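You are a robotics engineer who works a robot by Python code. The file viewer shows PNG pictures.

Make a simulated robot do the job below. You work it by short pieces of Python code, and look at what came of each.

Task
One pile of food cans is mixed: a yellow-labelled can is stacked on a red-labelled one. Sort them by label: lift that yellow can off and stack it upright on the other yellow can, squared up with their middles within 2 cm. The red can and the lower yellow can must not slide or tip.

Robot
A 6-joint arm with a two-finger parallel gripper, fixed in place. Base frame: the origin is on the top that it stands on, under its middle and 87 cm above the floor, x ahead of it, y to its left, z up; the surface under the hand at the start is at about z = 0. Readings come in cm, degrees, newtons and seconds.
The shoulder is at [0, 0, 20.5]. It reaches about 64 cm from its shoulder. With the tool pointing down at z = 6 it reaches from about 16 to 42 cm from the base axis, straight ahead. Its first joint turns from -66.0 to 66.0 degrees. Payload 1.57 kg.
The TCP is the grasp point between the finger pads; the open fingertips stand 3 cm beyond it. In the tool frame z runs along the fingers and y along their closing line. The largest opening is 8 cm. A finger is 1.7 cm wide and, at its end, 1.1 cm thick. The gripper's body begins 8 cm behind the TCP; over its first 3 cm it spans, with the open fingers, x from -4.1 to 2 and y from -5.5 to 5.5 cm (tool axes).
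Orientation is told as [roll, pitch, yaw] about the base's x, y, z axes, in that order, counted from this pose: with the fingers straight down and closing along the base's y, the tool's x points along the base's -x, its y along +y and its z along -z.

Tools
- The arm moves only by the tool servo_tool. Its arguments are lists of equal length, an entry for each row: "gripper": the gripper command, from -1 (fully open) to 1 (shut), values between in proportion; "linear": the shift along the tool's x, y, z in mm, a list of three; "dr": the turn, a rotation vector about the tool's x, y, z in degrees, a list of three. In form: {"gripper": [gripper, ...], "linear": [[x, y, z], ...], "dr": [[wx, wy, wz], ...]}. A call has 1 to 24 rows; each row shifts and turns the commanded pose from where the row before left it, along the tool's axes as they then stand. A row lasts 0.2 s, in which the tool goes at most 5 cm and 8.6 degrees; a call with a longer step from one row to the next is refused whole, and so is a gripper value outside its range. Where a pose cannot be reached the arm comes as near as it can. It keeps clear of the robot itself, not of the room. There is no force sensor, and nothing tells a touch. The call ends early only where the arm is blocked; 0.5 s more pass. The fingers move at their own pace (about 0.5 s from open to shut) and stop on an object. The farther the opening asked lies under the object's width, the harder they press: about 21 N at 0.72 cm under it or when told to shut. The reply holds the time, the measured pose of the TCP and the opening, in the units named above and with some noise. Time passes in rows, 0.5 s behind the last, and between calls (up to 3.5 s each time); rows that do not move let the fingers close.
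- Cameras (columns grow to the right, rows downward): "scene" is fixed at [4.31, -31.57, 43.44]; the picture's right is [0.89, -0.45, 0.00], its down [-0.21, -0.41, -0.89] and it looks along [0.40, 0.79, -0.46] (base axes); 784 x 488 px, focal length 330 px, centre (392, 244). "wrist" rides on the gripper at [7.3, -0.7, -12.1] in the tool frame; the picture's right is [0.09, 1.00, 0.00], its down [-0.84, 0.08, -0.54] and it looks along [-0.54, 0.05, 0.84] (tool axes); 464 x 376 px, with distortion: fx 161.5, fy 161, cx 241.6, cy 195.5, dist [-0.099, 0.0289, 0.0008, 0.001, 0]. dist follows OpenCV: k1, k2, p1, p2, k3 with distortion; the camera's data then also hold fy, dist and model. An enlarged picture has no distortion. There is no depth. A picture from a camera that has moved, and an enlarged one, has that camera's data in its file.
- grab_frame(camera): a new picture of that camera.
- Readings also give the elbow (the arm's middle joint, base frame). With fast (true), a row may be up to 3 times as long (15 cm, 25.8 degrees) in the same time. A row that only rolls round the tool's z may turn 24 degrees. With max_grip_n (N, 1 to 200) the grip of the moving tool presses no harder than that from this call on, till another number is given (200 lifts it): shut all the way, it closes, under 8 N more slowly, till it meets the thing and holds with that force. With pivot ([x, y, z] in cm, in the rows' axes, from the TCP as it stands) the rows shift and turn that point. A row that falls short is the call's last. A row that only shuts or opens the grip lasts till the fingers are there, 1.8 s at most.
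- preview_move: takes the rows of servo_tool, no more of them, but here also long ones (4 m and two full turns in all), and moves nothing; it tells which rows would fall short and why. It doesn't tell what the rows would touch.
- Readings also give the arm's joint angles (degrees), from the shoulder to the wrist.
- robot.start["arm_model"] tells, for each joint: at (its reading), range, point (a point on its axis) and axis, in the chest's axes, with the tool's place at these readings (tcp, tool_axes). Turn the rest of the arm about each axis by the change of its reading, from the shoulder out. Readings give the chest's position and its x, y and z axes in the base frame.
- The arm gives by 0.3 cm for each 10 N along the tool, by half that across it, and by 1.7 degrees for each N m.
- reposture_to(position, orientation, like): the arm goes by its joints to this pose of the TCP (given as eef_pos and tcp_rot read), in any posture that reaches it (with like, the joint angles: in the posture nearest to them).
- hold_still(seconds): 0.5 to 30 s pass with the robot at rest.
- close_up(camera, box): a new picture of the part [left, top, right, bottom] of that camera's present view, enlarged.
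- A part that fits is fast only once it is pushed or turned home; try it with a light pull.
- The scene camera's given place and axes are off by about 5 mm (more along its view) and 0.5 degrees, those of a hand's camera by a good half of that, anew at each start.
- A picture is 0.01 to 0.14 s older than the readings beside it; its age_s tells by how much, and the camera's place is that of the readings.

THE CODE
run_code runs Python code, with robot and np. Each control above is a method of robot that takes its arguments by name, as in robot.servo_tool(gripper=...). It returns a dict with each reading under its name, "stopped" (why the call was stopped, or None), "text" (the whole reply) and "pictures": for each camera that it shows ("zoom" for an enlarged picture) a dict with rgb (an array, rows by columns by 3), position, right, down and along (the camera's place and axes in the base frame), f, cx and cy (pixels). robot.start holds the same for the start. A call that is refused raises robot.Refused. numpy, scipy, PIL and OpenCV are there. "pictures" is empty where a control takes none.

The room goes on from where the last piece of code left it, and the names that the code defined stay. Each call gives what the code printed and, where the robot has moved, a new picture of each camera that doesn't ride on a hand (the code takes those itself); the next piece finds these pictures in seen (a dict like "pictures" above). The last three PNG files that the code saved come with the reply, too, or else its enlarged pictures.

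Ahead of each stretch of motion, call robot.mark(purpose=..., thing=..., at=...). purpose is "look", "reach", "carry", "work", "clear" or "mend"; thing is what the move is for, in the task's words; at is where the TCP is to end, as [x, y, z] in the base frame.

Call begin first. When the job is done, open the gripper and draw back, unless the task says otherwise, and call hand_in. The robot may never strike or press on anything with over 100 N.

Request:
begin()

```text
The code runs in /workdir/runs/start0.
time_s: 0.0
eef_pos: [19.28, 12.3, 30.64]
tcp_rot: [0.0, -0.1, -0.2]
grip_width: 7.98
joint angles: [-43.0, 8.1, 0.0, 59.7, -0.1, 112.1, 43.0]
elbow: [3.91, 4.0, 42.64]
chest position: [-0.02, 0.13, 20.49]
chest axes: [[1.0, 0.0004, 0.0], [-0.0004, 1.0, 0.0], [0.0, 0.0, 1.0]]
at 0 s; pictures: scene
```

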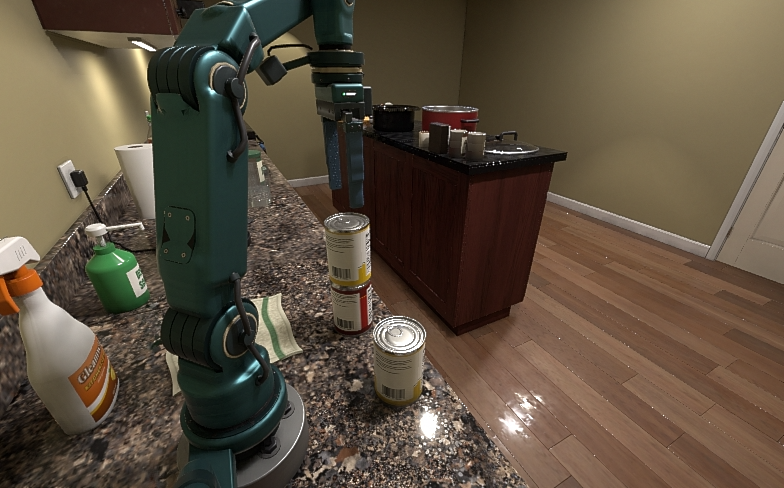

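```python
import json
from PIL import Image
print({k:v for k,v in robot.start.items() if k not in ('pictures',)})
s=robot.start['pictures']['scene']
print({k:v for k,v in s.items() if k!='rgb'})
w=robot.grab_frame(camera='wrist')
print({k:v for k,v in w.items() if k!='pictures'})
w0=w['pictures']['wrist']
print({k:v for k,v in w0.items() if k!='rgb'})
Image.fromarray(w0['rgb']).resize((464*2,376*2),Image.LANCZOS).save('w0.png')
z=robot.close_up(camera='scene',box=[290,195,450,425])
z0=z['pictures']['zoom']
print({k:v for k,v in z0.items() if k!='rgb'}, z0['rgb'].shape)
Image.fromarray(z0['rgb']).save('z0.png')
```

```text
{'stopped': None, 'text': 'time_s: 0.0\neef_pos: [19.28, 12.3, 30.64]\ntcp_rot: [0.0, -0.1, -0.2]\ngrip_width: 7.98\njoint angles: [-43.0, 8.1, 0.0, 59.7, -0.1, 112.1, 43.0]\nelbow: [3.91, 4.0, 42.64]\nchest position: [-0.02, 0.13, 20.49]\nchest axes: [[1.0, 0.0004, 0.0], [-0.0004, 1.0, 0.0], [0.0, 0.0, 1.0]]', 'time_s': 0.0, 'eef_pos': [19.28, 12.3, 30.64], 'tcp_rot': [0.0, -0.1, -0.2], 'grip_width': 7.98, 'joint angles': [-43.0, 8.1, 0.0, 59.7, -0.1, 112.1, 43.0], 'elbow': [3.91, 4.0, 42.64], 'chest position': [-0.02, 0.13, 20.49], 'chest axes': [[1.0, 0.0004, 0.0], [-0.0004, 1.0, 0.0], [0.0, 0.0, 1.0]], 'arm_model': {'at': [-42.95, 8.07, 0.0, 59.72, -0.08, 112.08, 43.01], 'range': [[-64.0, 64.0], [-84.0, 118.0], [0.0, 0.0], [2.0, 147.0], [-164.0, 164.0], [-115.0, 115.0], [-172.0, 172.0]], 'point': [[0.0, 0.0, -10.5], [0.0, 0.0, 0.0], [0.7, 0.65, 6.74], [4.03, 3.75, 22.13], [7.57, 7.05, 26.64], [19.23, 12.38, 31.61], [19.24, 12.38, 25.71]], 'axis': [[0.0, 0.0, -1.0], [-0.6814, 0.7319, 0.0], [0.0, 0.0, 0.0], [-0.6814, 0.7319, 0.0], [0.6776, 0.6308, 0.378], [-0.681, 0.7322, -0.0013], [0.0026, 0.0007, -1.0]], 'slides': [False, False, False, False, False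, False, False], 'tcp': [19.28, 12.39, 10.21], 'tool_axes': [[-1.0, 0.0015, -0.0026], [0.0015, 1.0, 0.0007], [0.0026, 0.0007, -1.0]]}}
{'position': array([  4.31, -31.57,  43.44]), 'right': array([ 0.8908, -0.4543,  0.    ]), 'down': array([-0.208 , -0.4079, -0.889 ]), 'along': array([ 0.4039,  0.792 , -0.4579]), 'f': 330.0, 'cx': 392.0, 'cy': 244.0, 'age_s': 0.03}
{'stopped': None, 'text': 'taken', 'taken': ''}
{'position': array([11.86, 11.8 , 42.88]), 'right': array([-9.050e-02,  9.958e-01, -2.000e-04]), 'down': array([0.8365, 0.0761, 0.5427]), 'along': array([ 0.5405,  0.049 , -0.84  ]), 'f': 161.5, 'cx': 241.6, 'cy': 195.5, 'fy': 161.0, 'dist': array([-0.099 ,  0.0289,  0.0008,  0.001 ,  0.    ]), 'model': 'radial', 'age_s': 0.04}
{'position': array([  4.31, -31.57,  43.44]), 'right': array([ 0.8908, -0.4543,  0.    ]), 'down': array([-0.208 , -0.4079, -0.889 ]), 'along': array([ 0.4039,  0.792 , -0.4579]), 'f': 700.2, 'cx': 438.7, 'cy': 104.0, 'age_s': 0.03} (488, 784, 3)
at 0 s; pictures: w0.png, z0.png
```

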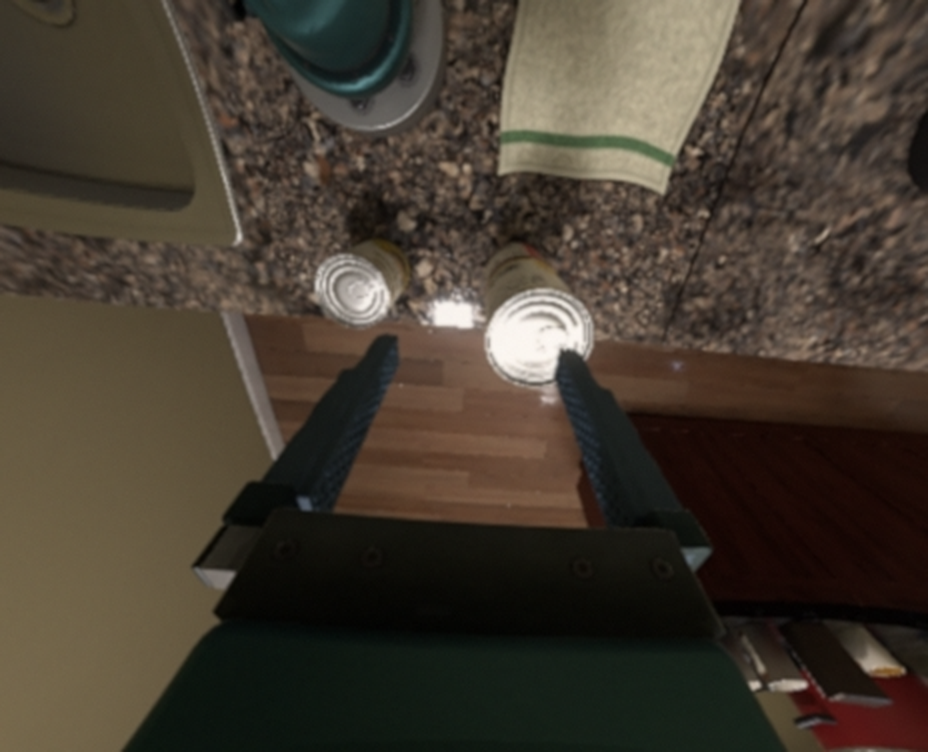

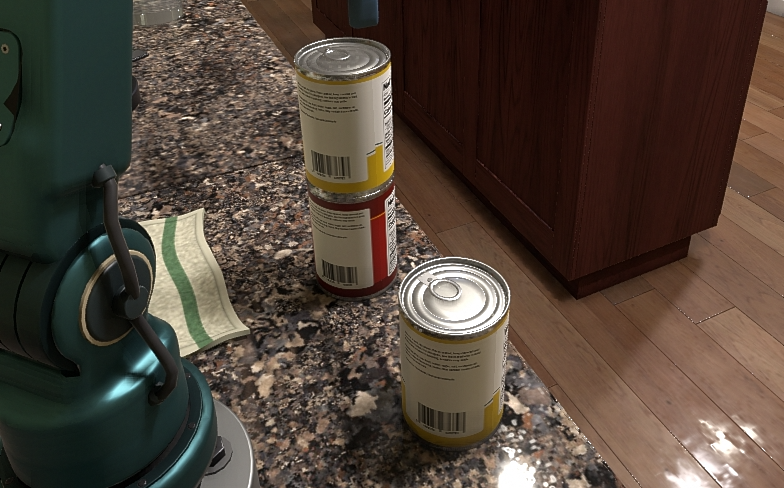

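```python
def zoom(cam,box,name):
    z=robot.close_up(camera=cam,box=box)['pictures']['zoom']
    Image.fromarray(z['rgb']).save(name)
    print(name,{k:v for k,v in z.items() if k!='rgb'}, z['rgb'].shape)
    return z
zA=zoom('scene',[283,205,413,286],'zA.png')
zB=zoom('scene',[287,265,417,346],'zB.png')
zC=zoom('scene',[320,310,480,410],'zC.png')
```

```text
zA.png {'position': array([  4.31, -31.57,  43.44]), 'right': array([ 0.8908, -0.4543,  0.    ]), 'down': array([-0.208 , -0.4079, -0.889 ]), 'along': array([ 0.4039,  0.792 , -0.4579]), 'f': 1988.1, 'cx': 657.1, 'cy': 235.0, 'age_s': 0.03} (488, 784, 3)
zB.png {'position': array([  4.31, -31.57,  43.44]), 'right': array([ 0.8908, -0.4543,  0.    ]), 'down': array([-0.208 , -0.4079, -0.889 ]), 'along': array([ 0.4039,  0.792 , -0.4579]), 'f': 1988.1, 'cx': 633.0, 'cy': -126.5, 'age_s': 0.03} (488, 784, 3)
zC.png {'position': array([  4.31, -31.57,  43.44]), 'right': array([ 0.8908, -0.4543,  0.    ]), 'down': array([-0.208 , -0.4079, -0.889 ]), 'along': array([ 0.4039,  0.792 , -0.4579]), 'f': 1610.4, 'cx': 353.0, 'cy': -322.1, 'age_s': 0.03} (488, 784, 3)
at 0 s; pictures: zA.png, zB.png, zC.png
```

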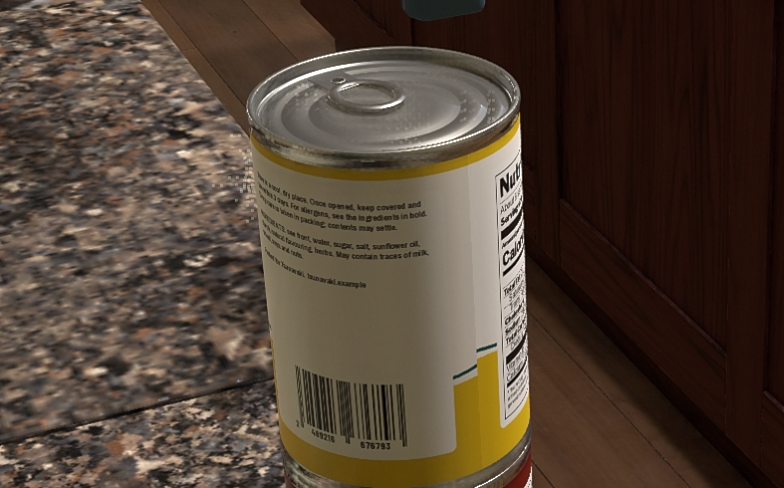

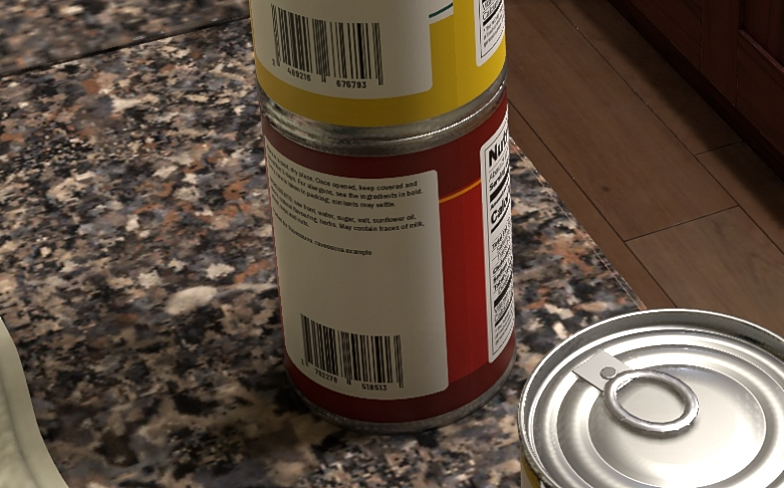

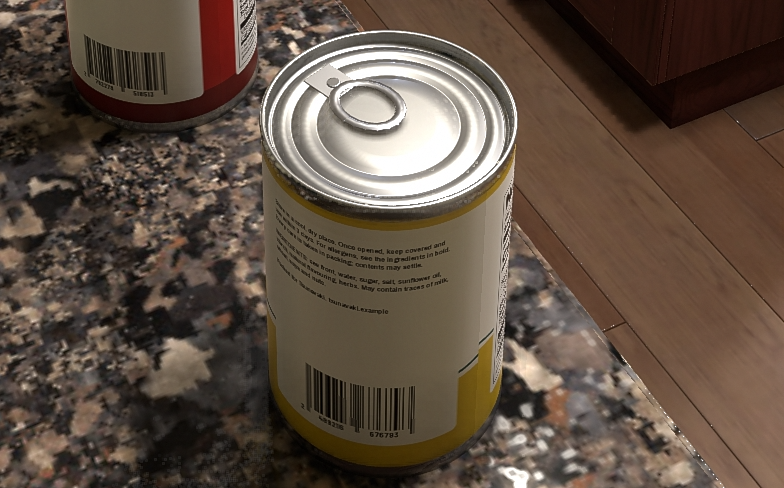

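```python
wA=zoom('wrist',[225,115,325,200],'wA.png')
wC=zoom('wrist',[140,100,220,170],'wC.png')
```

```text
wA.png {'position': array([11.86, 11.8 , 42.88]), 'right': array([-9.050e-02,  9.958e-01, -2.000e-04]), 'down': array([0.8365, 0.0761, 0.5427]), 'along': array([ 0.5405,  0.049 , -0.84  ]), 'f': 686.9, 'cx': 82.5, 'cy': 360.4, 'age_s': 0.04} (380, 464, 3)
wC.png {'position': array([11.86, 11.8 , 42.88]), 'right': array([-9.050e-02,  9.958e-01, -2.000e-04]), 'down': array([0.8365, 0.0761, 0.5427]), 'along': array([ 0.5405,  0.049 , -0.84  ]), 'f': 798.1, 'cx': 554.9, 'cy': 507.1, 'age_s': 0.04} (380, 464, 3)
at 0 s; pictures: wA.png, wC.png
```

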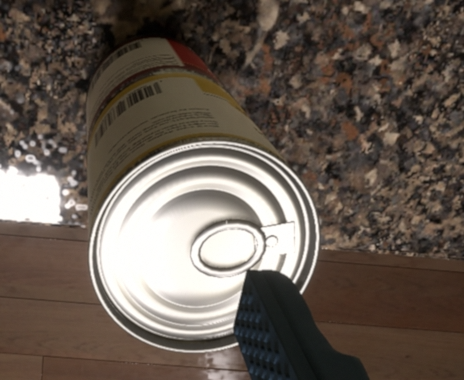

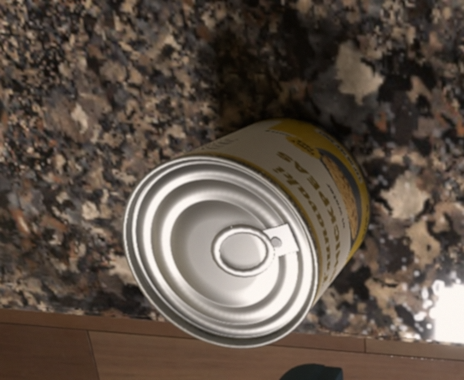

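```python
from scipy.optimize import least_squares
import cv2
def ray(c,u,v):
    d=c['along']+c['right']*(u-c['cx'])/c['f']+c['down']*(v-c['cy'])/c.get('fy',c['f'])
    return d/np.linalg.norm(d)
def onz(c,u,v,z):
    d=ray(c,u,v); t=(z-c['position'][2])/d[2]; return c['position']+t*d
def proj(c,P):
    Q=np.atleast_2d(P)-c['position']
    zz=Q@c['along']
    return np.c_[c['cx']+c['f']*(Q@c['right'])/zz, c['cy']+c['f']*(Q@c['down'])/zz]
def circ(x,y,z,r,n=720):
    a=np.linspace(0,2*np.pi,n,endpoint=False); return np.c_[x+r*np.cos(a),y+r*np.sin(a),np.full(n,z)]
def fitz(c,pts,z):
    P=np.array([onz(c,u,v,z) for u,v in pts])[:,:2]
    f=lambda p: np.linalg.norm(P-p[:2],axis=1)-p[2]
    s=least_squares(f,[*P.mean(0),3.5]); return s.x.round(2), np.abs(s.fun).max().round(2)
def crop(z,box,k,name):
    im=Image.fromarray(z['rgb']).crop(box); im=im.resize((im.width*k,im.height*k),Image.LANCZOS); im.save(name)
crop(zA,(230,30,540,190),4,'c1.png')
crop(zC,(245,20,535,240),4,'c2.png')
crop(wA,(70,125,340,365),4,'c3.png')
```

```text
at 0 s; pictures: c1.png, c2.png, c3.png
```

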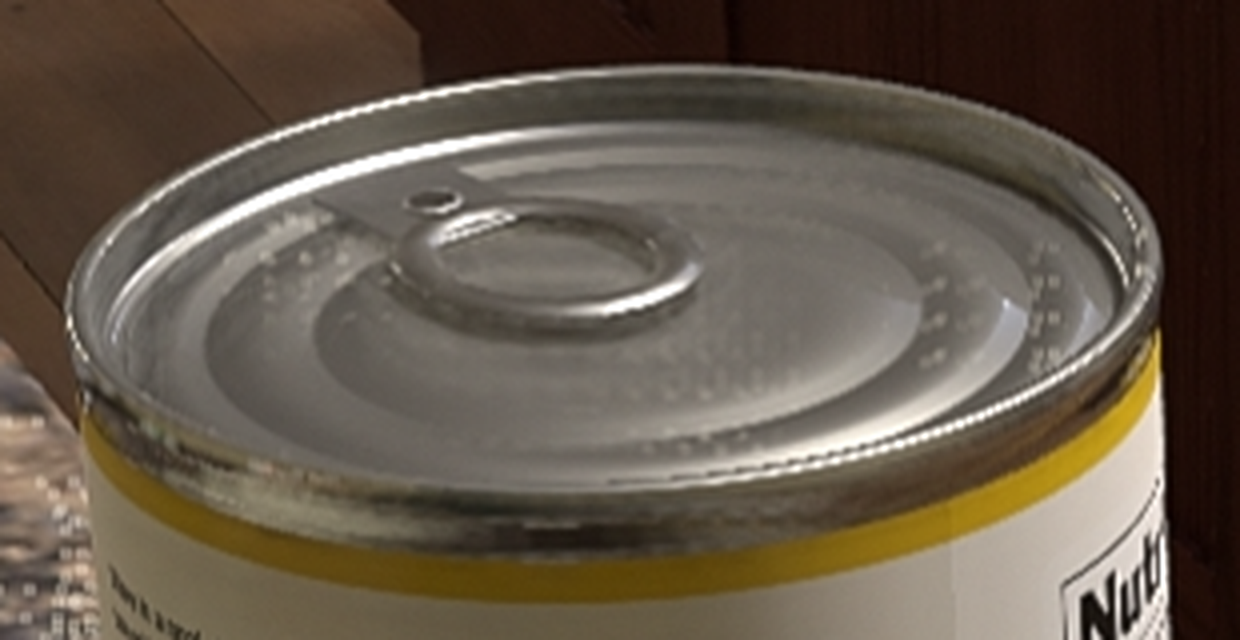

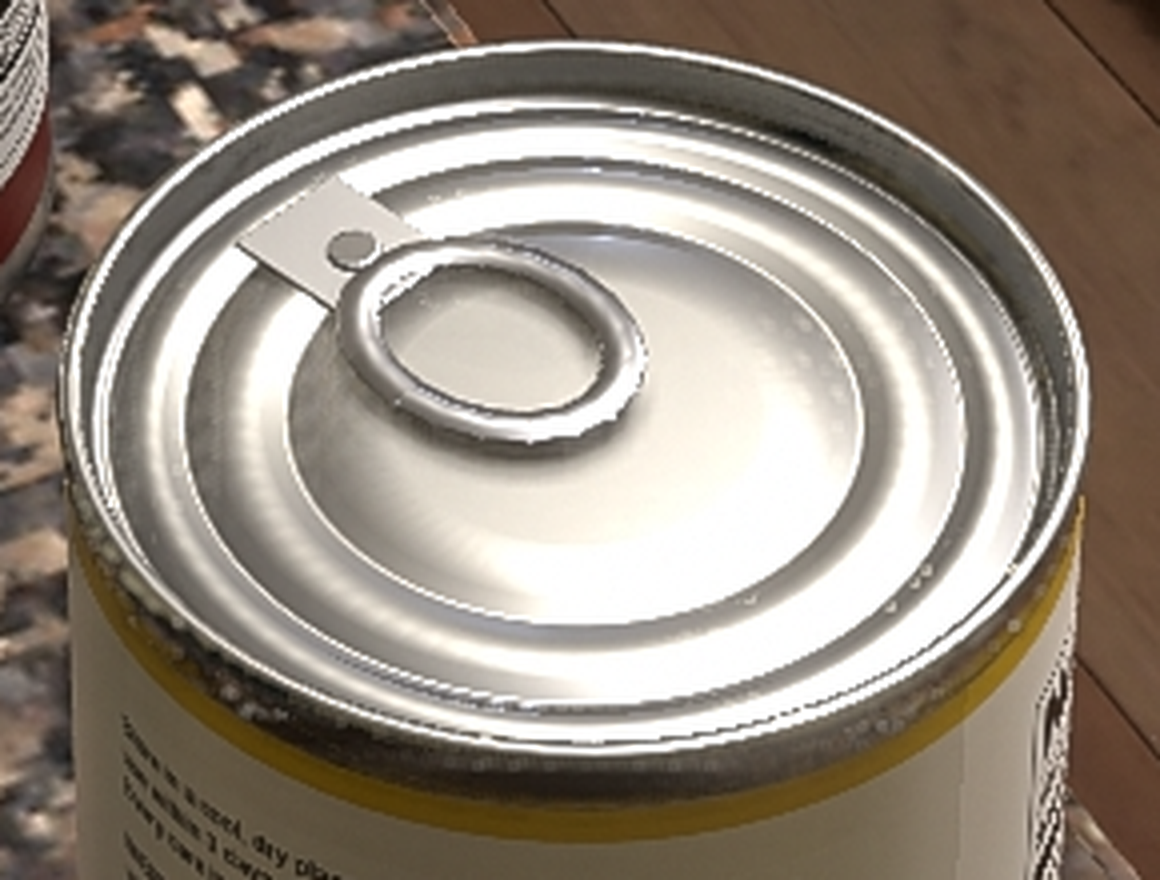

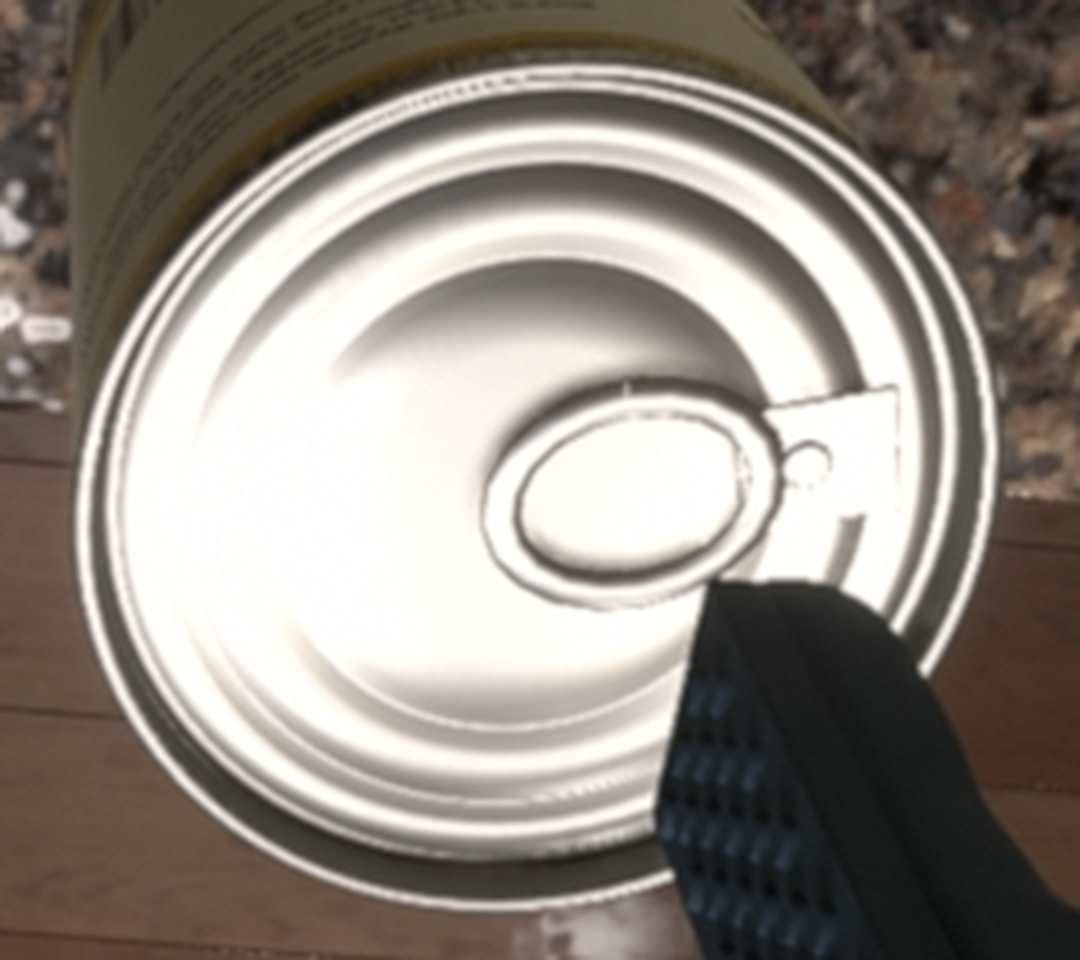

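```python
pA_s=np.array([(66,318),(100,245),(200,172),(350,110),(520,74),(680,65),(850,80),(1000,127),(1110,190),(1162,270),(1120,345),(1000,415),(850,463),(650,494),(450,494),(250,462),(130,405)])/4+[230,30]
pC_s=np.array([(58,390),(85,285),(170,185),(300,100),(450,50),(570,41),(720,63),(870,128),(1000,228),(1070,320),(1090,410),(1060,530),(970,635),(830,715),(620,757),(450,738),(280,675),(140,570),(80,480)])/4+[245,20]
pA_w=np.array([(76,520),(100,400),(180,260),(300,150),(450,82),(580,63),(720,85),(860,170),(960,300),(998,450),(985,560),(935,668),(660,885),(500,911),(350,885),(200,790),(110,660)])/4+[70,125]
pC_w=np.array([(123,222),(130,193),(150,169),(190,155),(230,162),(270,185),(303,225),(318,272),(310,312),(285,338),(245,348),(200,337),(160,307),(132,263)])
for z in [19,20,20.5,21,21.5,22,23]:
    print('A',z,fitz(zA,pA_s,z),fitz(wA,pA_w,z))
for z in [9,10,10.5,11,11.5,12]:
    print('C',z,fitz(zC,pC_s,z),fitz(wC,pC_w,z))
# bottoms
pR_b=np.array([(288,375),(305,403),(340,425),(390,434),(440,427),(480,406),(505,382),(515,358)])
pC_b=np.array([(275,408),(295,440),(330,463),(385,476),(430,470),(470,448),(492,422)])
for z in [-0.5,0,0.5]:
    print('R',z,fitz(zB,pR_b,z),'C',fitz(zC,pC_b,z))
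```

```text
A 19 (array([22.54, 22.83,  4.17]), np.float64(0.15)) (array([22.16, 17.33,  4.28]), np.float64(0.07))
A 20 (array([21.8, 20.6,  4. ]), np.float64(0.15)) (array([21.73, 17.1 ,  4.1 ]), np.float64(0.07))
A 20.5 (array([21.43, 19.49,  3.92]), np.float64(0.14)) (array([21.51, 16.98,  4.01]), np.float64(0.07))
A 21 (array([21.05, 18.37,  3.83]), np.float64(0.14)) (array([21.3 , 16.86,  3.92]), np.float64(0.07))
A 21.5 (array([20.68, 17.26,  3.74]), np.float64(0.14)) (array([21.08, 16.75,  3.83]), np.float64(0.06))
A 22 (array([20.31, 16.15,  3.66]), np.float64(0.13)) (array([20.87, 16.63,  3.74]), np.float64(0.06))
A 23 (array([19.56, 13.92,  3.49]), np.float64(0.13)) (array([20.44, 16.4 ,  3.56]), np.float64(0.06))
C 9 (array([22.41,  1.53,  3.88]), np.float64(0.12)) (array([22.49, -1.28,  3.96]), np.float64(0.13))
C 10 (array([21.89,  0.57,  3.76]), np.float64(0.12)) (array([22.18, -0.9 ,  3.85]), np.float64(0.13))
C 10.5 (array([21.62,  0.09,  3.71]), np.float64(0.11)) (array([22.02, -0.7 ,  3.79]), np.float64(0.13))
C 11 (array([21.36, -0.39,  3.65]), np.float64(0.11)) (array([21.86, -0.51,  3.73]), np.float64(0.12))
C 11.5 (array([21.1 , -0.87,  3.59]), np.float64(0.11)) (array([21.71, -0.32,  3.67]), np.float64(0.12))
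C 12 (array([20.84, -1.35,  3.54]), np.float64(0.11)) (array([21.55, -0.12,  3.61]), np.float64(0.12))
R -0.5 (array([20.66, 17.19,  3.72]), np.float64(0.04)) C (array([21.7 ,  0.19,  3.82]), np.float64(0.03))
R 0 (array([20.48, 16.63,  3.68]), np.float64(0.04)) C (array([21.51, -0.17,  3.78]), np.float64(0.03))
R 0.5 (array([20.29, 16.08,  3.63]), np.float64(0.03)) C (array([21.31, -0.53,  3.73]), np.float64(0.03))
at 0 s; pictures: none, as the robot has not moved
```

```python
from scipy.spatial.transform import Rotation as Rot
R0=np.diag([-1.,1,-1])
def Rtool(rpy): return Rot.from_euler('xyz',rpy,degrees=True).as_matrix()@R0
def overlay(c,Ps,name,k=2,col=(255,0,0)):
    im=cv2.resize(np.ascontiguousarray(c['rgb']),None,fx=k,fy=k,interpolation=cv2.INTER_CUBIC)
    for P in Ps:
        for u,v in proj(c,P): cv2.circle(im,(int(round(u*k)),int(round(v*k))),1,col,-1)
    Image.fromarray(im).save(name)
def finger_pts(p,R,w=7.98):
    out=[]
    for s in (-1,1):
        t=np.linspace(0,1,15)[:,None]
        for a,b in [((-.85,s*w/2,3),(.85,s*w/2,3)),((.85,s*w/2,3),(.85,s*w/2,-3)),((-.85,s*w/2,3),(-.85,s*w/2,-3)),((.85,s*w/2,3),(.85,s*(w/2+1.1),3))]:
            out.append(p+(np.array(a)*(1-t)+np.array(b)*t)@R.T)
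    return out
wF=zoom('wrist',[160,140,320,270],'wF.png')
p0=np.array(robot.start['eef_pos']);Rs=Rtool(robot.start['tcp_rot'])
overlay(wF,finger_pts(p0,Rs),'o1.png',3)
sF=zoom('scene',[285,135,415,216],'sF.png')
overlay(sF,finger_pts(p0,Rs),'o2.png',2)
```

```text
wF.png {'position': array([11.86, 11.8 , 42.88]), 'right': array([-9.050e-02,  9.958e-01, -2.000e-04]), 'down': array([0.8365, 0.0761, 0.5427]), 'along': array([ 0.5405,  0.049 , -0.84  ]), 'f': 448.7, 'cx': 237.2, 'cy': 161.9, 'age_s': 0.04} (380, 464, 3)
sF.png {'position': array([  4.31, -31.57,  43.44]), 'right': array([ 0.8908, -0.4543,  0.    ]), 'down': array([-0.208 , -0.4079, -0.889 ]), 'along': array([ 0.4039,  0.792 , -0.4579]), 'f': 1988.1, 'cx': 645.0, 'cy': 656.7, 'age_s': 0.03} (488, 784, 3)
at 0 s; pictures: o1.png, sF.png, o2.png
```

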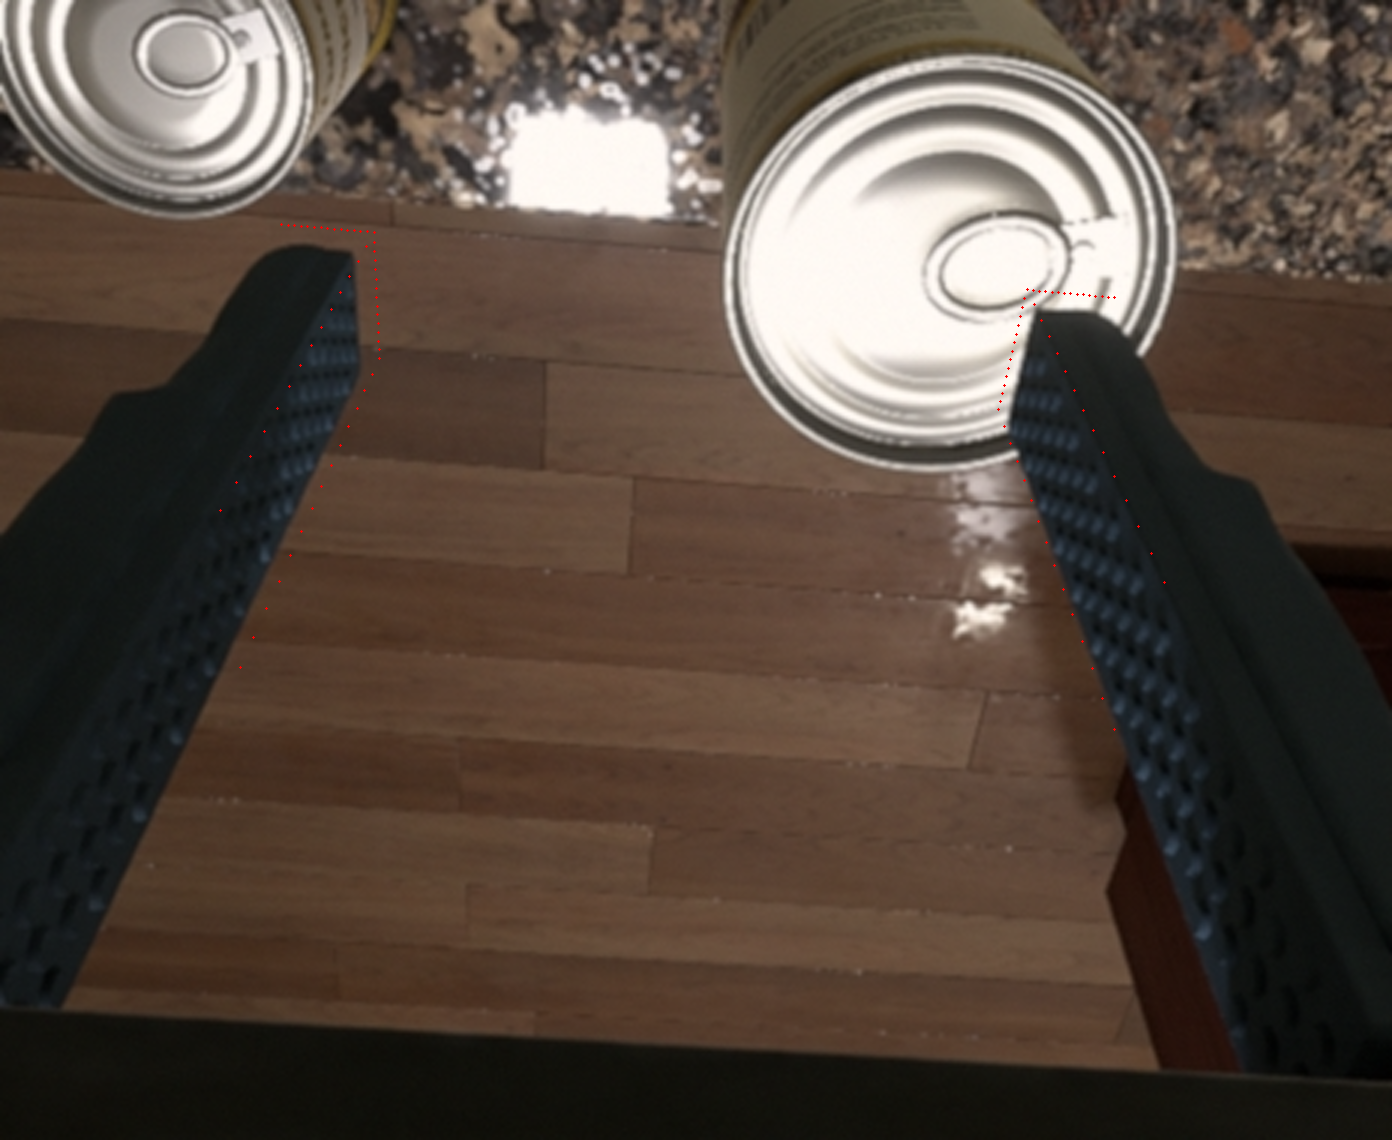

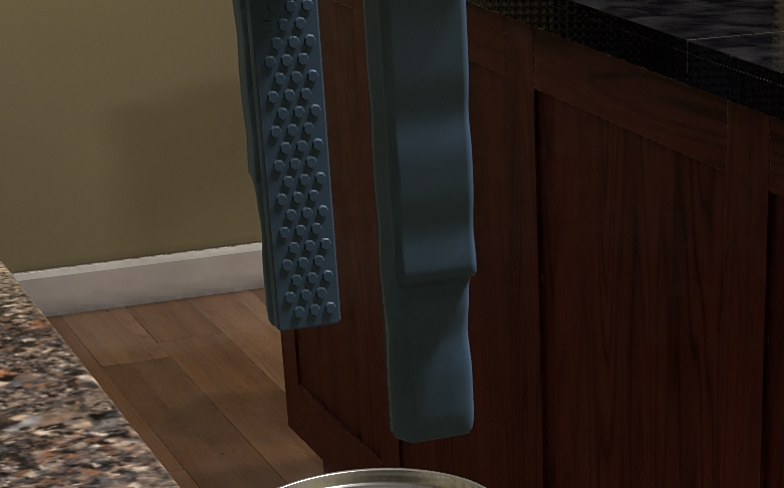

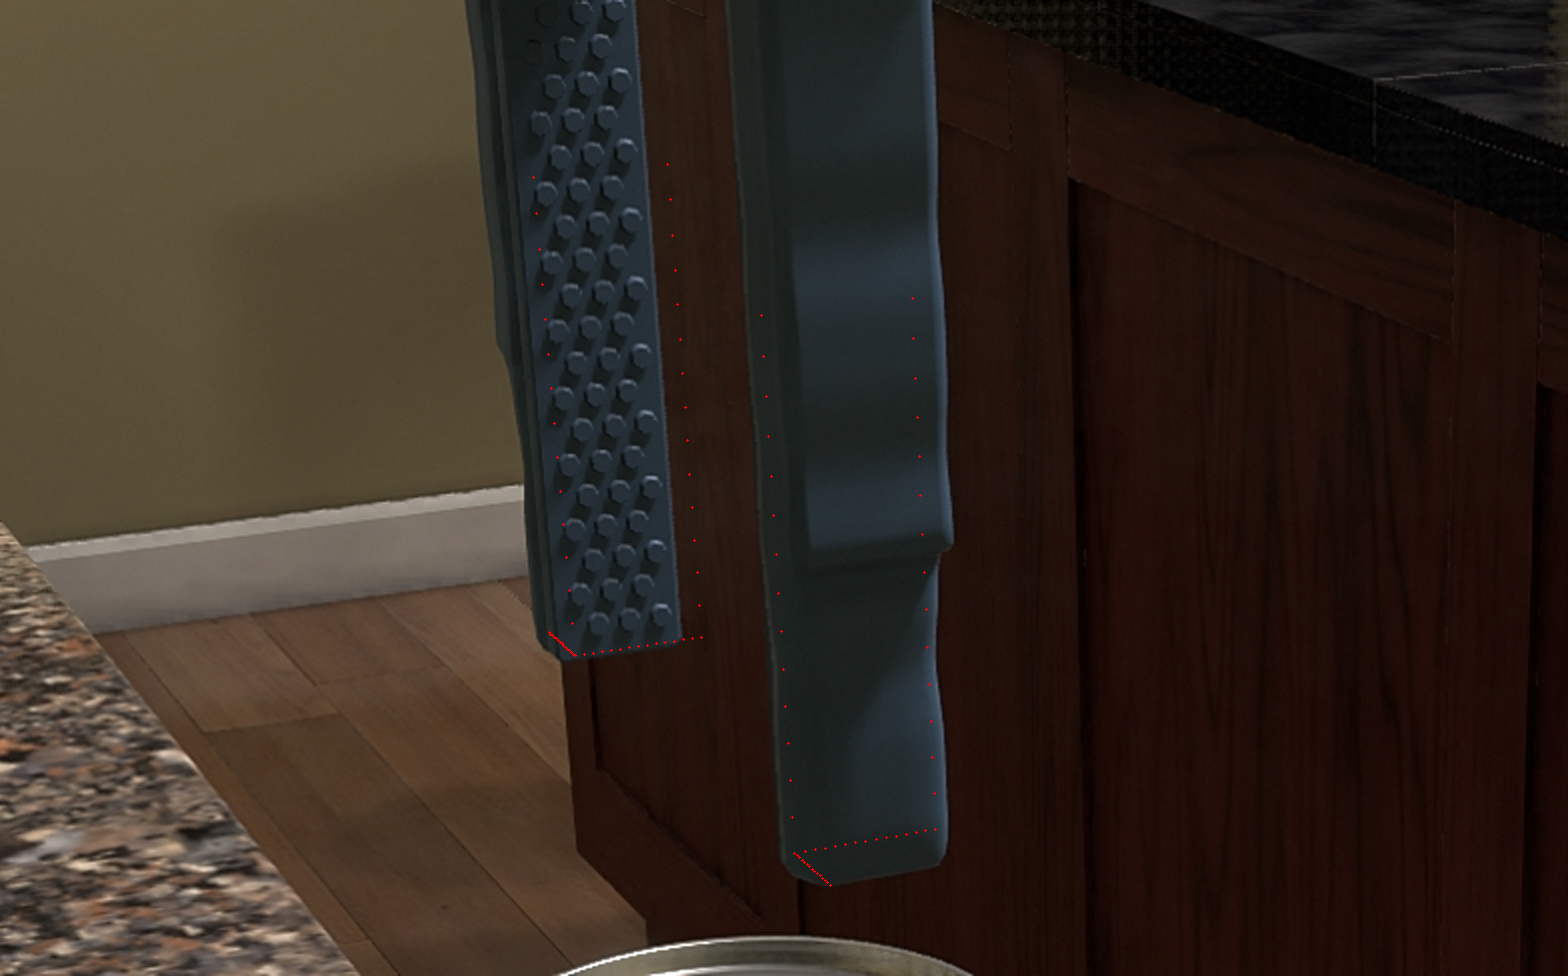

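```python
def rows_from(p,R,poses,grips):
    lin=[];dr=[]
    for (q,Q) in poses:
        lin.append((R.T@(np.array(q)-p)*10).round(3).tolist())
        dr.append(np.degrees(Rot.from_matrix(R.T@Q).as_rotvec()).round(3).tolist())
        p,R=np.array(q),Q
    if np.isscalar(grips): grips=[grips]*len(lin)
    return dict(gripper=[float(g) for g in grips],linear=lin,dr=dr)
Rd=Rtool([0,0,0])
way=[(20.6,16.75,26.3),(20.6,16.75,19.8),(20.6,16.75,23.5),(21.5,-0.4,23.0),(21.5,-0.4,19.8),(21.5,-0.4,28),(21.5,-0.4,30)]
pv=robot.preview_move(**rows_from(p0,Rs,[(q,Rd) for q in way],-1))
print(pv['text'])
```

```text
every row is in reach
at 0 s; pictures: scene
```

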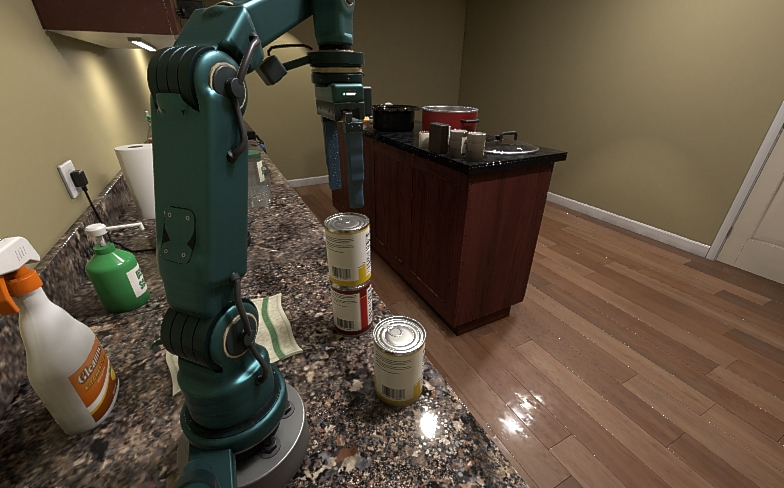

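```python
def mj(t): return 10*t**3-15*t**4+6*t**5
def ss(t): return 3*t**2-2*t**3
def show(r): print(r['text'],'| stopped:',r['stopped'])
tgt=np.array([20.6,16.75,25.8])
n=6
poses=[]
for i in range(1,n+1):
    t=i/n
    a=ss(min(1,t*1.2)); b=ss(t)
    q=np.r_[p0[:2]+(tgt[:2]-p0[:2])*a, p0[2]+(tgt[2]-p0[2])*b]
    poses.append((q,Rd))
robot.mark(purpose='reach',thing='yellow can on the red can',at=tgt.tolist())
r=robot.servo_tool(**rows_from(p0,Rs,poses,-1)); show(r)
cmd=tgt.copy()
wF2=zoom('wrist',[160,125,320,270],'wF2.png')
sF2=zoom('scene',[283,170,413,251],'sF2.png')
```

```text
time_s: 1.8
eef_pos: [20.56, 16.8, 25.92]
tcp_rot: [0.0, -0.1, -0.2]
grip_width: 7.98
joint angles: [-48.1, 13.3, 0.0, 68.1, -0.1, 98.5, 48.1]
elbow: [5.07, 5.55, 42.02]
joints allow a turn about the tool's z of: [120.0, -220.0]
chest position: [-0.02, 0.13, 20.49]
chest axes: [[1.0, 0.0, 0.0], [0.0, 1.0, 0.0], [0.0, 0.0, 1.0]] | stopped: None
wF2.png {'position': array([13.31, 16.35, 37.92]), 'right': array([-9.140e-02,  9.958e-01,  1.000e-04]), 'down': array([0.8353, 0.0766, 0.5445]), 'along': array([ 0.5422,  0.0499, -0.8387]), 'f': 403.7, 'cx': 236.7, 'cy': 184.9, 'age_s': 0.026} (380, 464, 3)
sF2.png {'position': array([  4.3 , -31.57,  43.44]), 'right': array([ 0.8907, -0.4547,  0.    ]), 'down': array([-0.2082, -0.4078, -0.889 ]), 'along': array([ 0.4042,  0.7918, -0.4579]), 'f': 1988.1, 'cx': 657.1, 'cy': 445.8, 'age_s': 0.048} (488, 784, 3)
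at 2 s; pictures: scene, wF2.png, sF2.png
```

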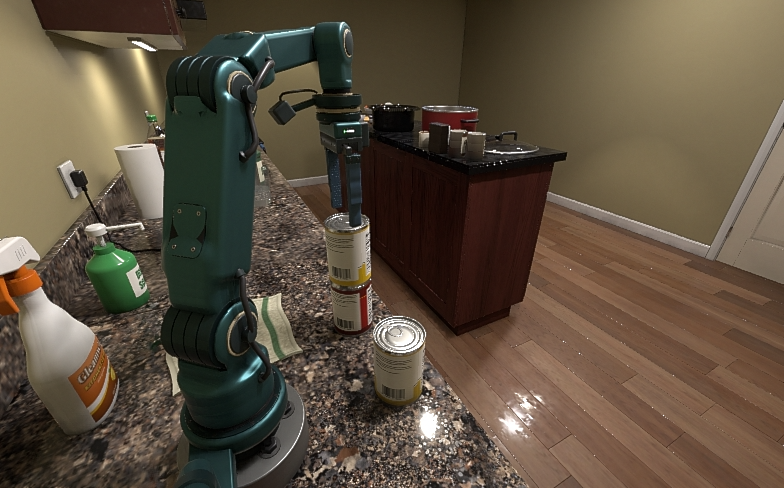

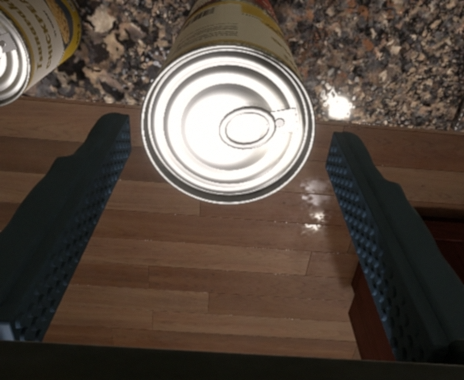

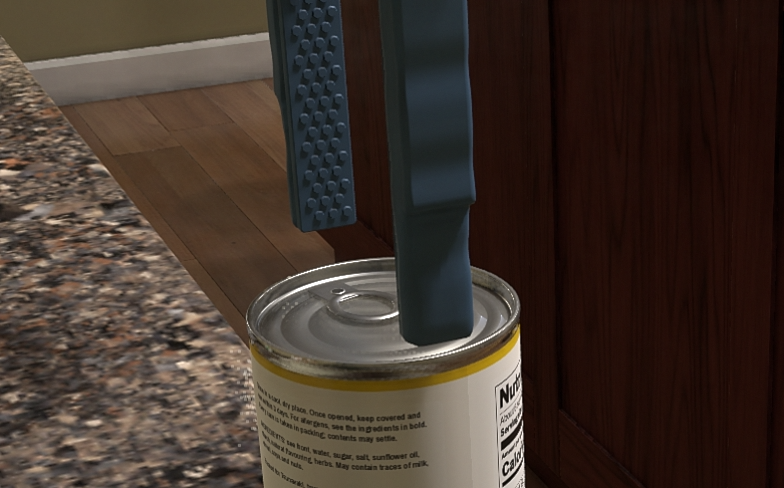

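```python
wG=zoom('wrist',[188,135,292,212],'wG.png')
crop(wG,(0,0,464,380),3,'c1.png')
p1=np.array(r['eef_pos']);R1=Rtool(r['tcp_rot'])
overlay(wG,finger_pts(p1,R1)+[circ(20.85,16.7,21.8,3.76,120)],'o1.png',3)
```

```text
wG.png {'position': array([13.31, 16.35, 37.92]), 'right': array([-9.140e-02,  9.958e-01,  1.000e-04]), 'down': array([0.8353, 0.0766, 0.5445]), 'along': array([ 0.5422,  0.0499, -0.8387]), 'f': 703.7, 'cx': 239.6, 'cy': 289.3, 'age_s': 0.026} (380, 464, 3)
at 2 s; pictures: wG.png, c1.png, o1.png
```

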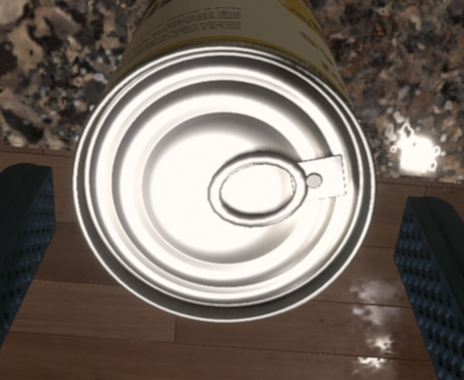

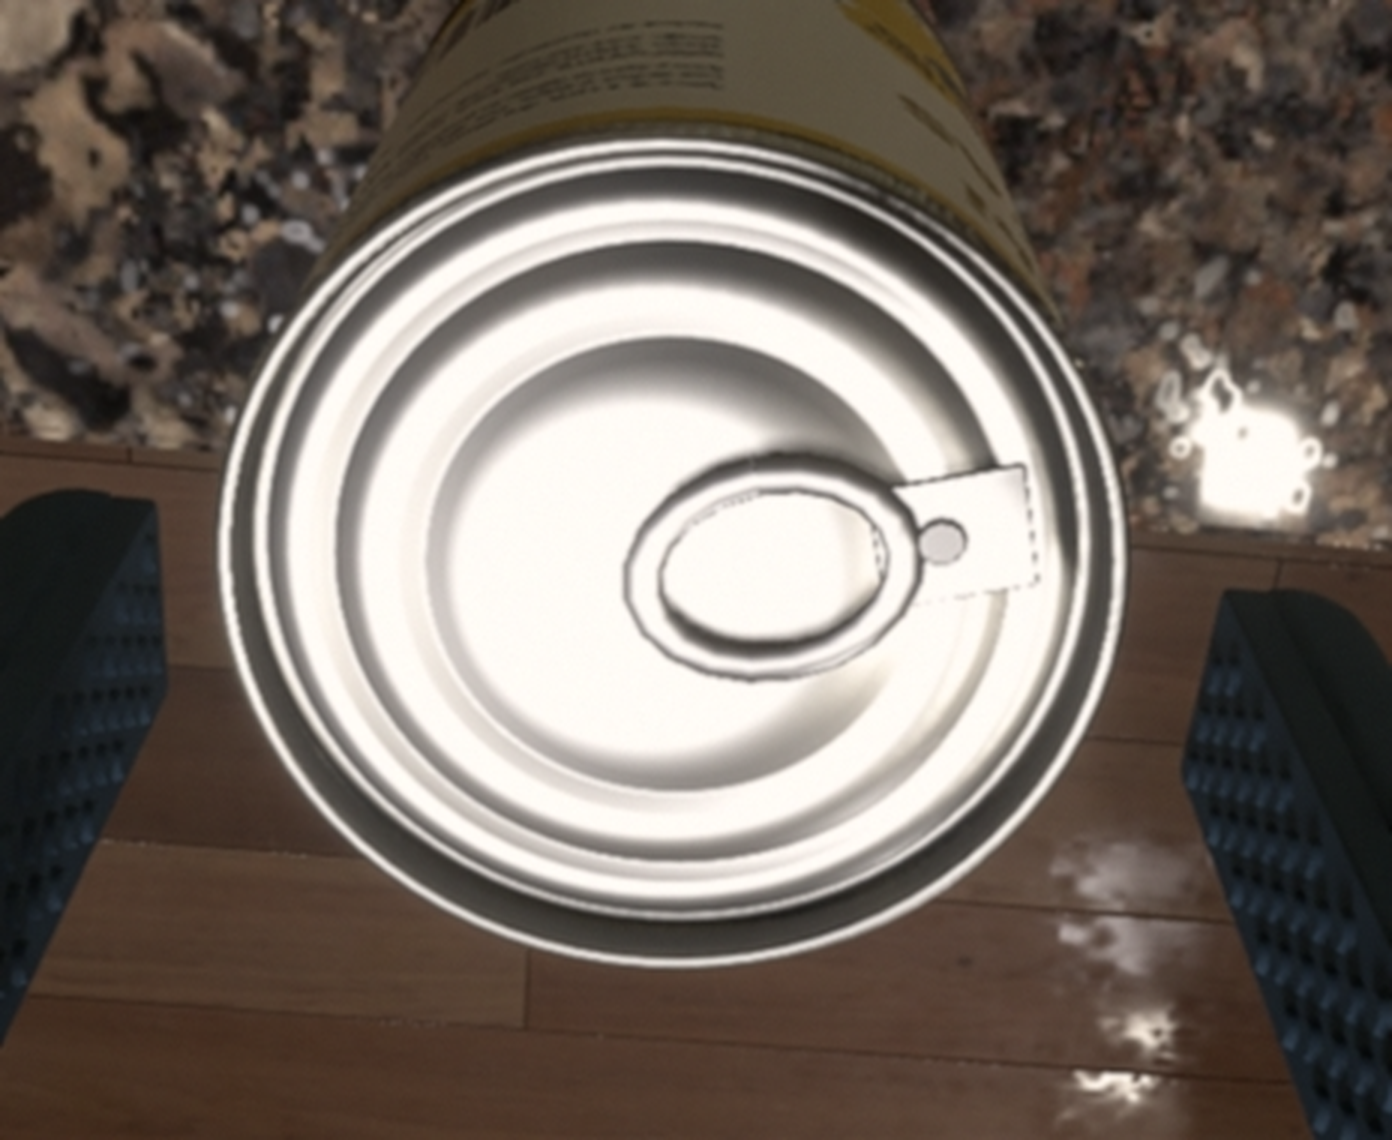

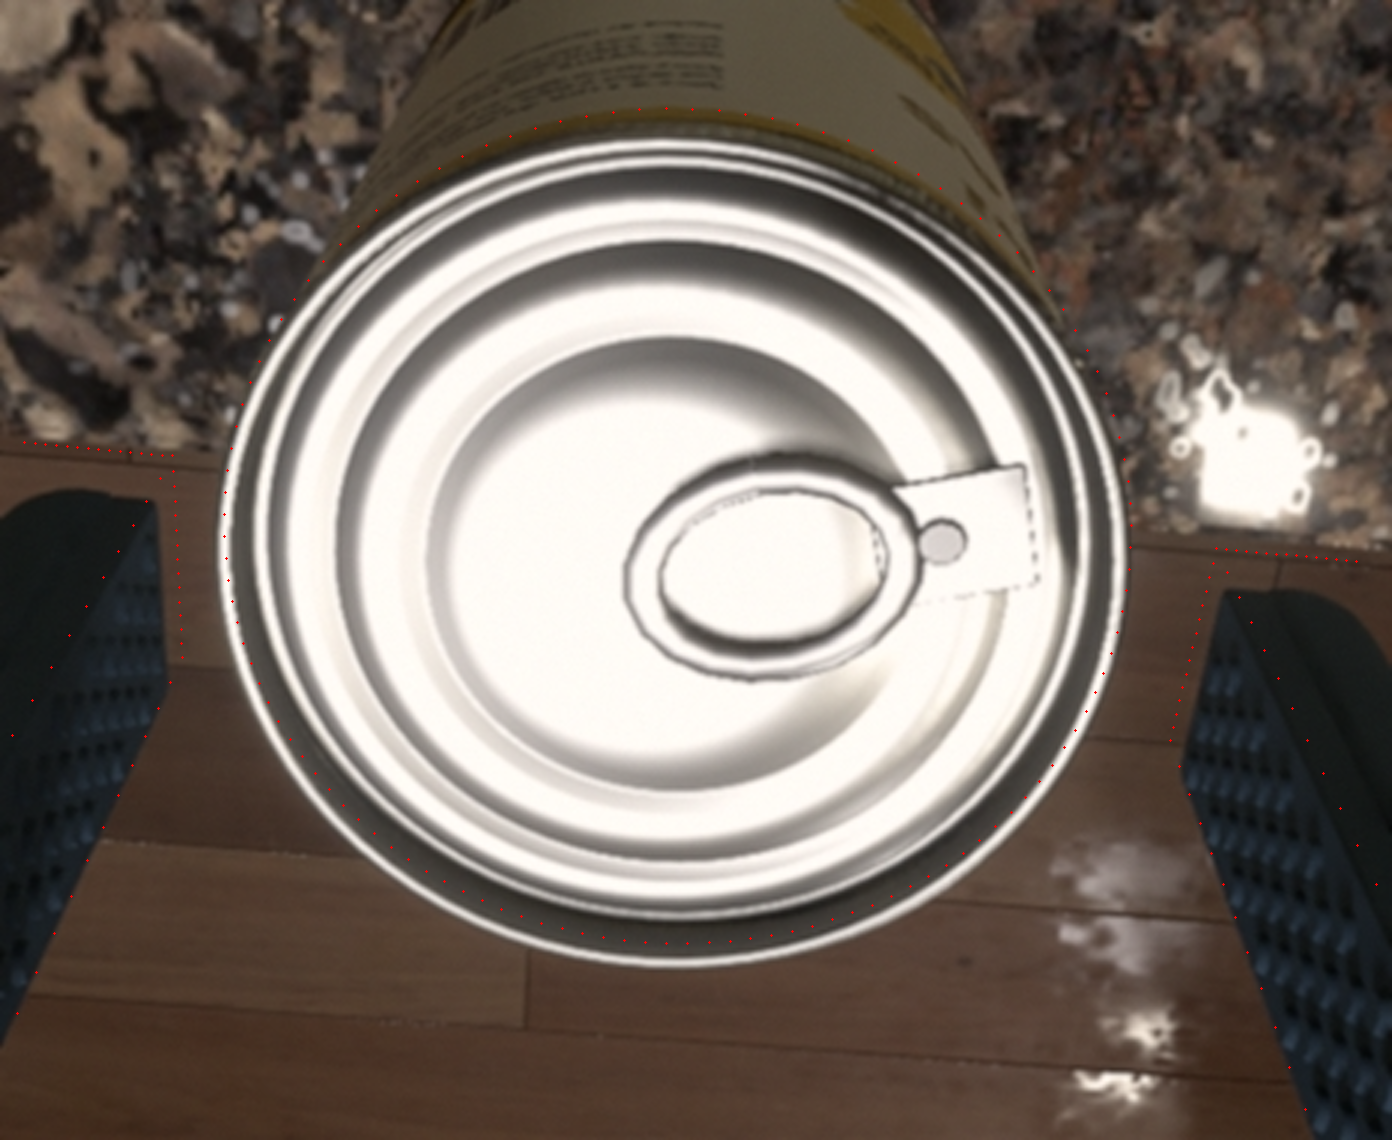

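```python
pG=np.array([(217,560),(232,440),(290,318),(400,213),(530,154),(670,138),(820,163),(950,228),(1060,340),(1118,470),(1127,570),(1100,700),(1020,825),(900,917),(780,958),(670,968),(530,945),(400,878),(290,768),(235,660)])/3
for z in (21.5,21.8,22,22.2):
    print(z,fitz(wG,pG,z),fitz(wA,pA_w,z),fitz(zA,pA_s,z))
tips=np.array([(155,502),(167,690),(1225,592),(1183,770)])/3
for z in (22.92,23.2):
    T=np.array([onz(wG,u,v,z) for u,v in tips]);print(T.round(2),T.mean(0).round(2))
```

```text
21.5 (array([21.24, 16.69,  3.87]), np.float64(0.03)) (array([21.08, 16.75,  3.83]), np.float64(0.06)) (array([20.68, 17.26,  3.74]), np.float64(0.14))
21.8 (array([21.09, 16.68,  3.8 ]), np.float64(0.03)) (array([20.95, 16.68,  3.78]), np.float64(0.06)) (array([20.46, 16.59,  3.69]), np.float64(0.13))
22 (array([21.  , 16.68,  3.75]), np.float64(0.03)) (array([20.87, 16.63,  3.74]), np.float64(0.06)) (array([20.31, 16.15,  3.66]), np.float64(0.13))
22.2 (array([20.9 , 16.67,  3.71]), np.float64(0.03)) (array([20.78, 16.59,  3.7 ]), np.float64(0.06)) (array([20.16, 15.7 ,  3.63]), np.float64(0.13))
[[20.09 12.66 22.92]
 [21.72 12.67 22.92]
 [20.09 20.94 22.92]
 [21.7  20.96 22.92]] [20.9  16.81 22.92]
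[[19.96 12.73 23.2 ]
 [21.56 12.74 23.2 ]
 [19.96 20.86 23.2 ]
 [21.55 20.87 23.2 ]] [20.76 16.8  23.2 ]
at 2 s; pictures: none, as the robot has not moved
```

```python
gx,gy=20.72,16.64
zs=[25.6,25.3,24.9,24.4,23.6,22.5,21.2,20.1,19.5,19.3]
poses=[(np.array([gx,gy,z]),Rd) for z in zs]
poses[0]=(np.array([20.69,16.67,25.6]),Rd)
poses+= [poses[-1]]*2
grips=[-1]*11+[1]
robot.mark(purpose='reach',thing='yellow can on the red can',at=[gx,gy,19.3])
r=robot.servo_tool(**rows_from(cmd,Rd,poses,grips)); show(r)
cmd=poses[-1][0].copy()
wH=zoom('wrist',[150,110,330,290],'wH.png')
sH=zoom('scene',[250,200,470,340],'sH.png')
```

```text
time_s: 5.0
eef_pos: [20.72, 16.63, 19.26]
tcp_rot: [0.0, -0.1, -0.2]
grip_width: 7.46
joint angles: [-47.7, 11.6, 0.0, 89.9, -0.1, 78.4, 47.8]
elbow: [4.65, 5.07, 42.23]
joints allow a turn about the tool's z of: [120.0, -220.0]
chest position: [-0.02, 0.13, 20.49]
chest axes: [[1.0, 0.0, 0.0], [0.0, 1.0, 0.0], [0.0, 0.0, 1.0]] | stopped: None
wH.png {'position': array([13.4 , 16.21, 31.31]), 'right': array([-9.170e-02,  9.957e-01,  6.000e-04]), 'down': array([0.8353, 0.0767, 0.5444]), 'along': array([ 0.5421,  0.0504, -0.8388]), 'f': 320.5, 'cx': 235.9, 'cy': 180.5, 'age_s': 0.023} (380, 464, 3)
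sH.png {'position': array([  4.3 , -31.58,  43.44]), 'right': array([ 0.8907, -0.4547,  0.    ]), 'down': array([-0.2082, -0.4078, -0.889 ]), 'along': array([ 0.4042,  0.7918, -0.4579]), 'f': 1150.3, 'cx': 503.5, 'cy': 153.4, 'age_s': 0.045} (488, 784, 3)
at 5 s; pictures: scene, wH.png, sH.png
```

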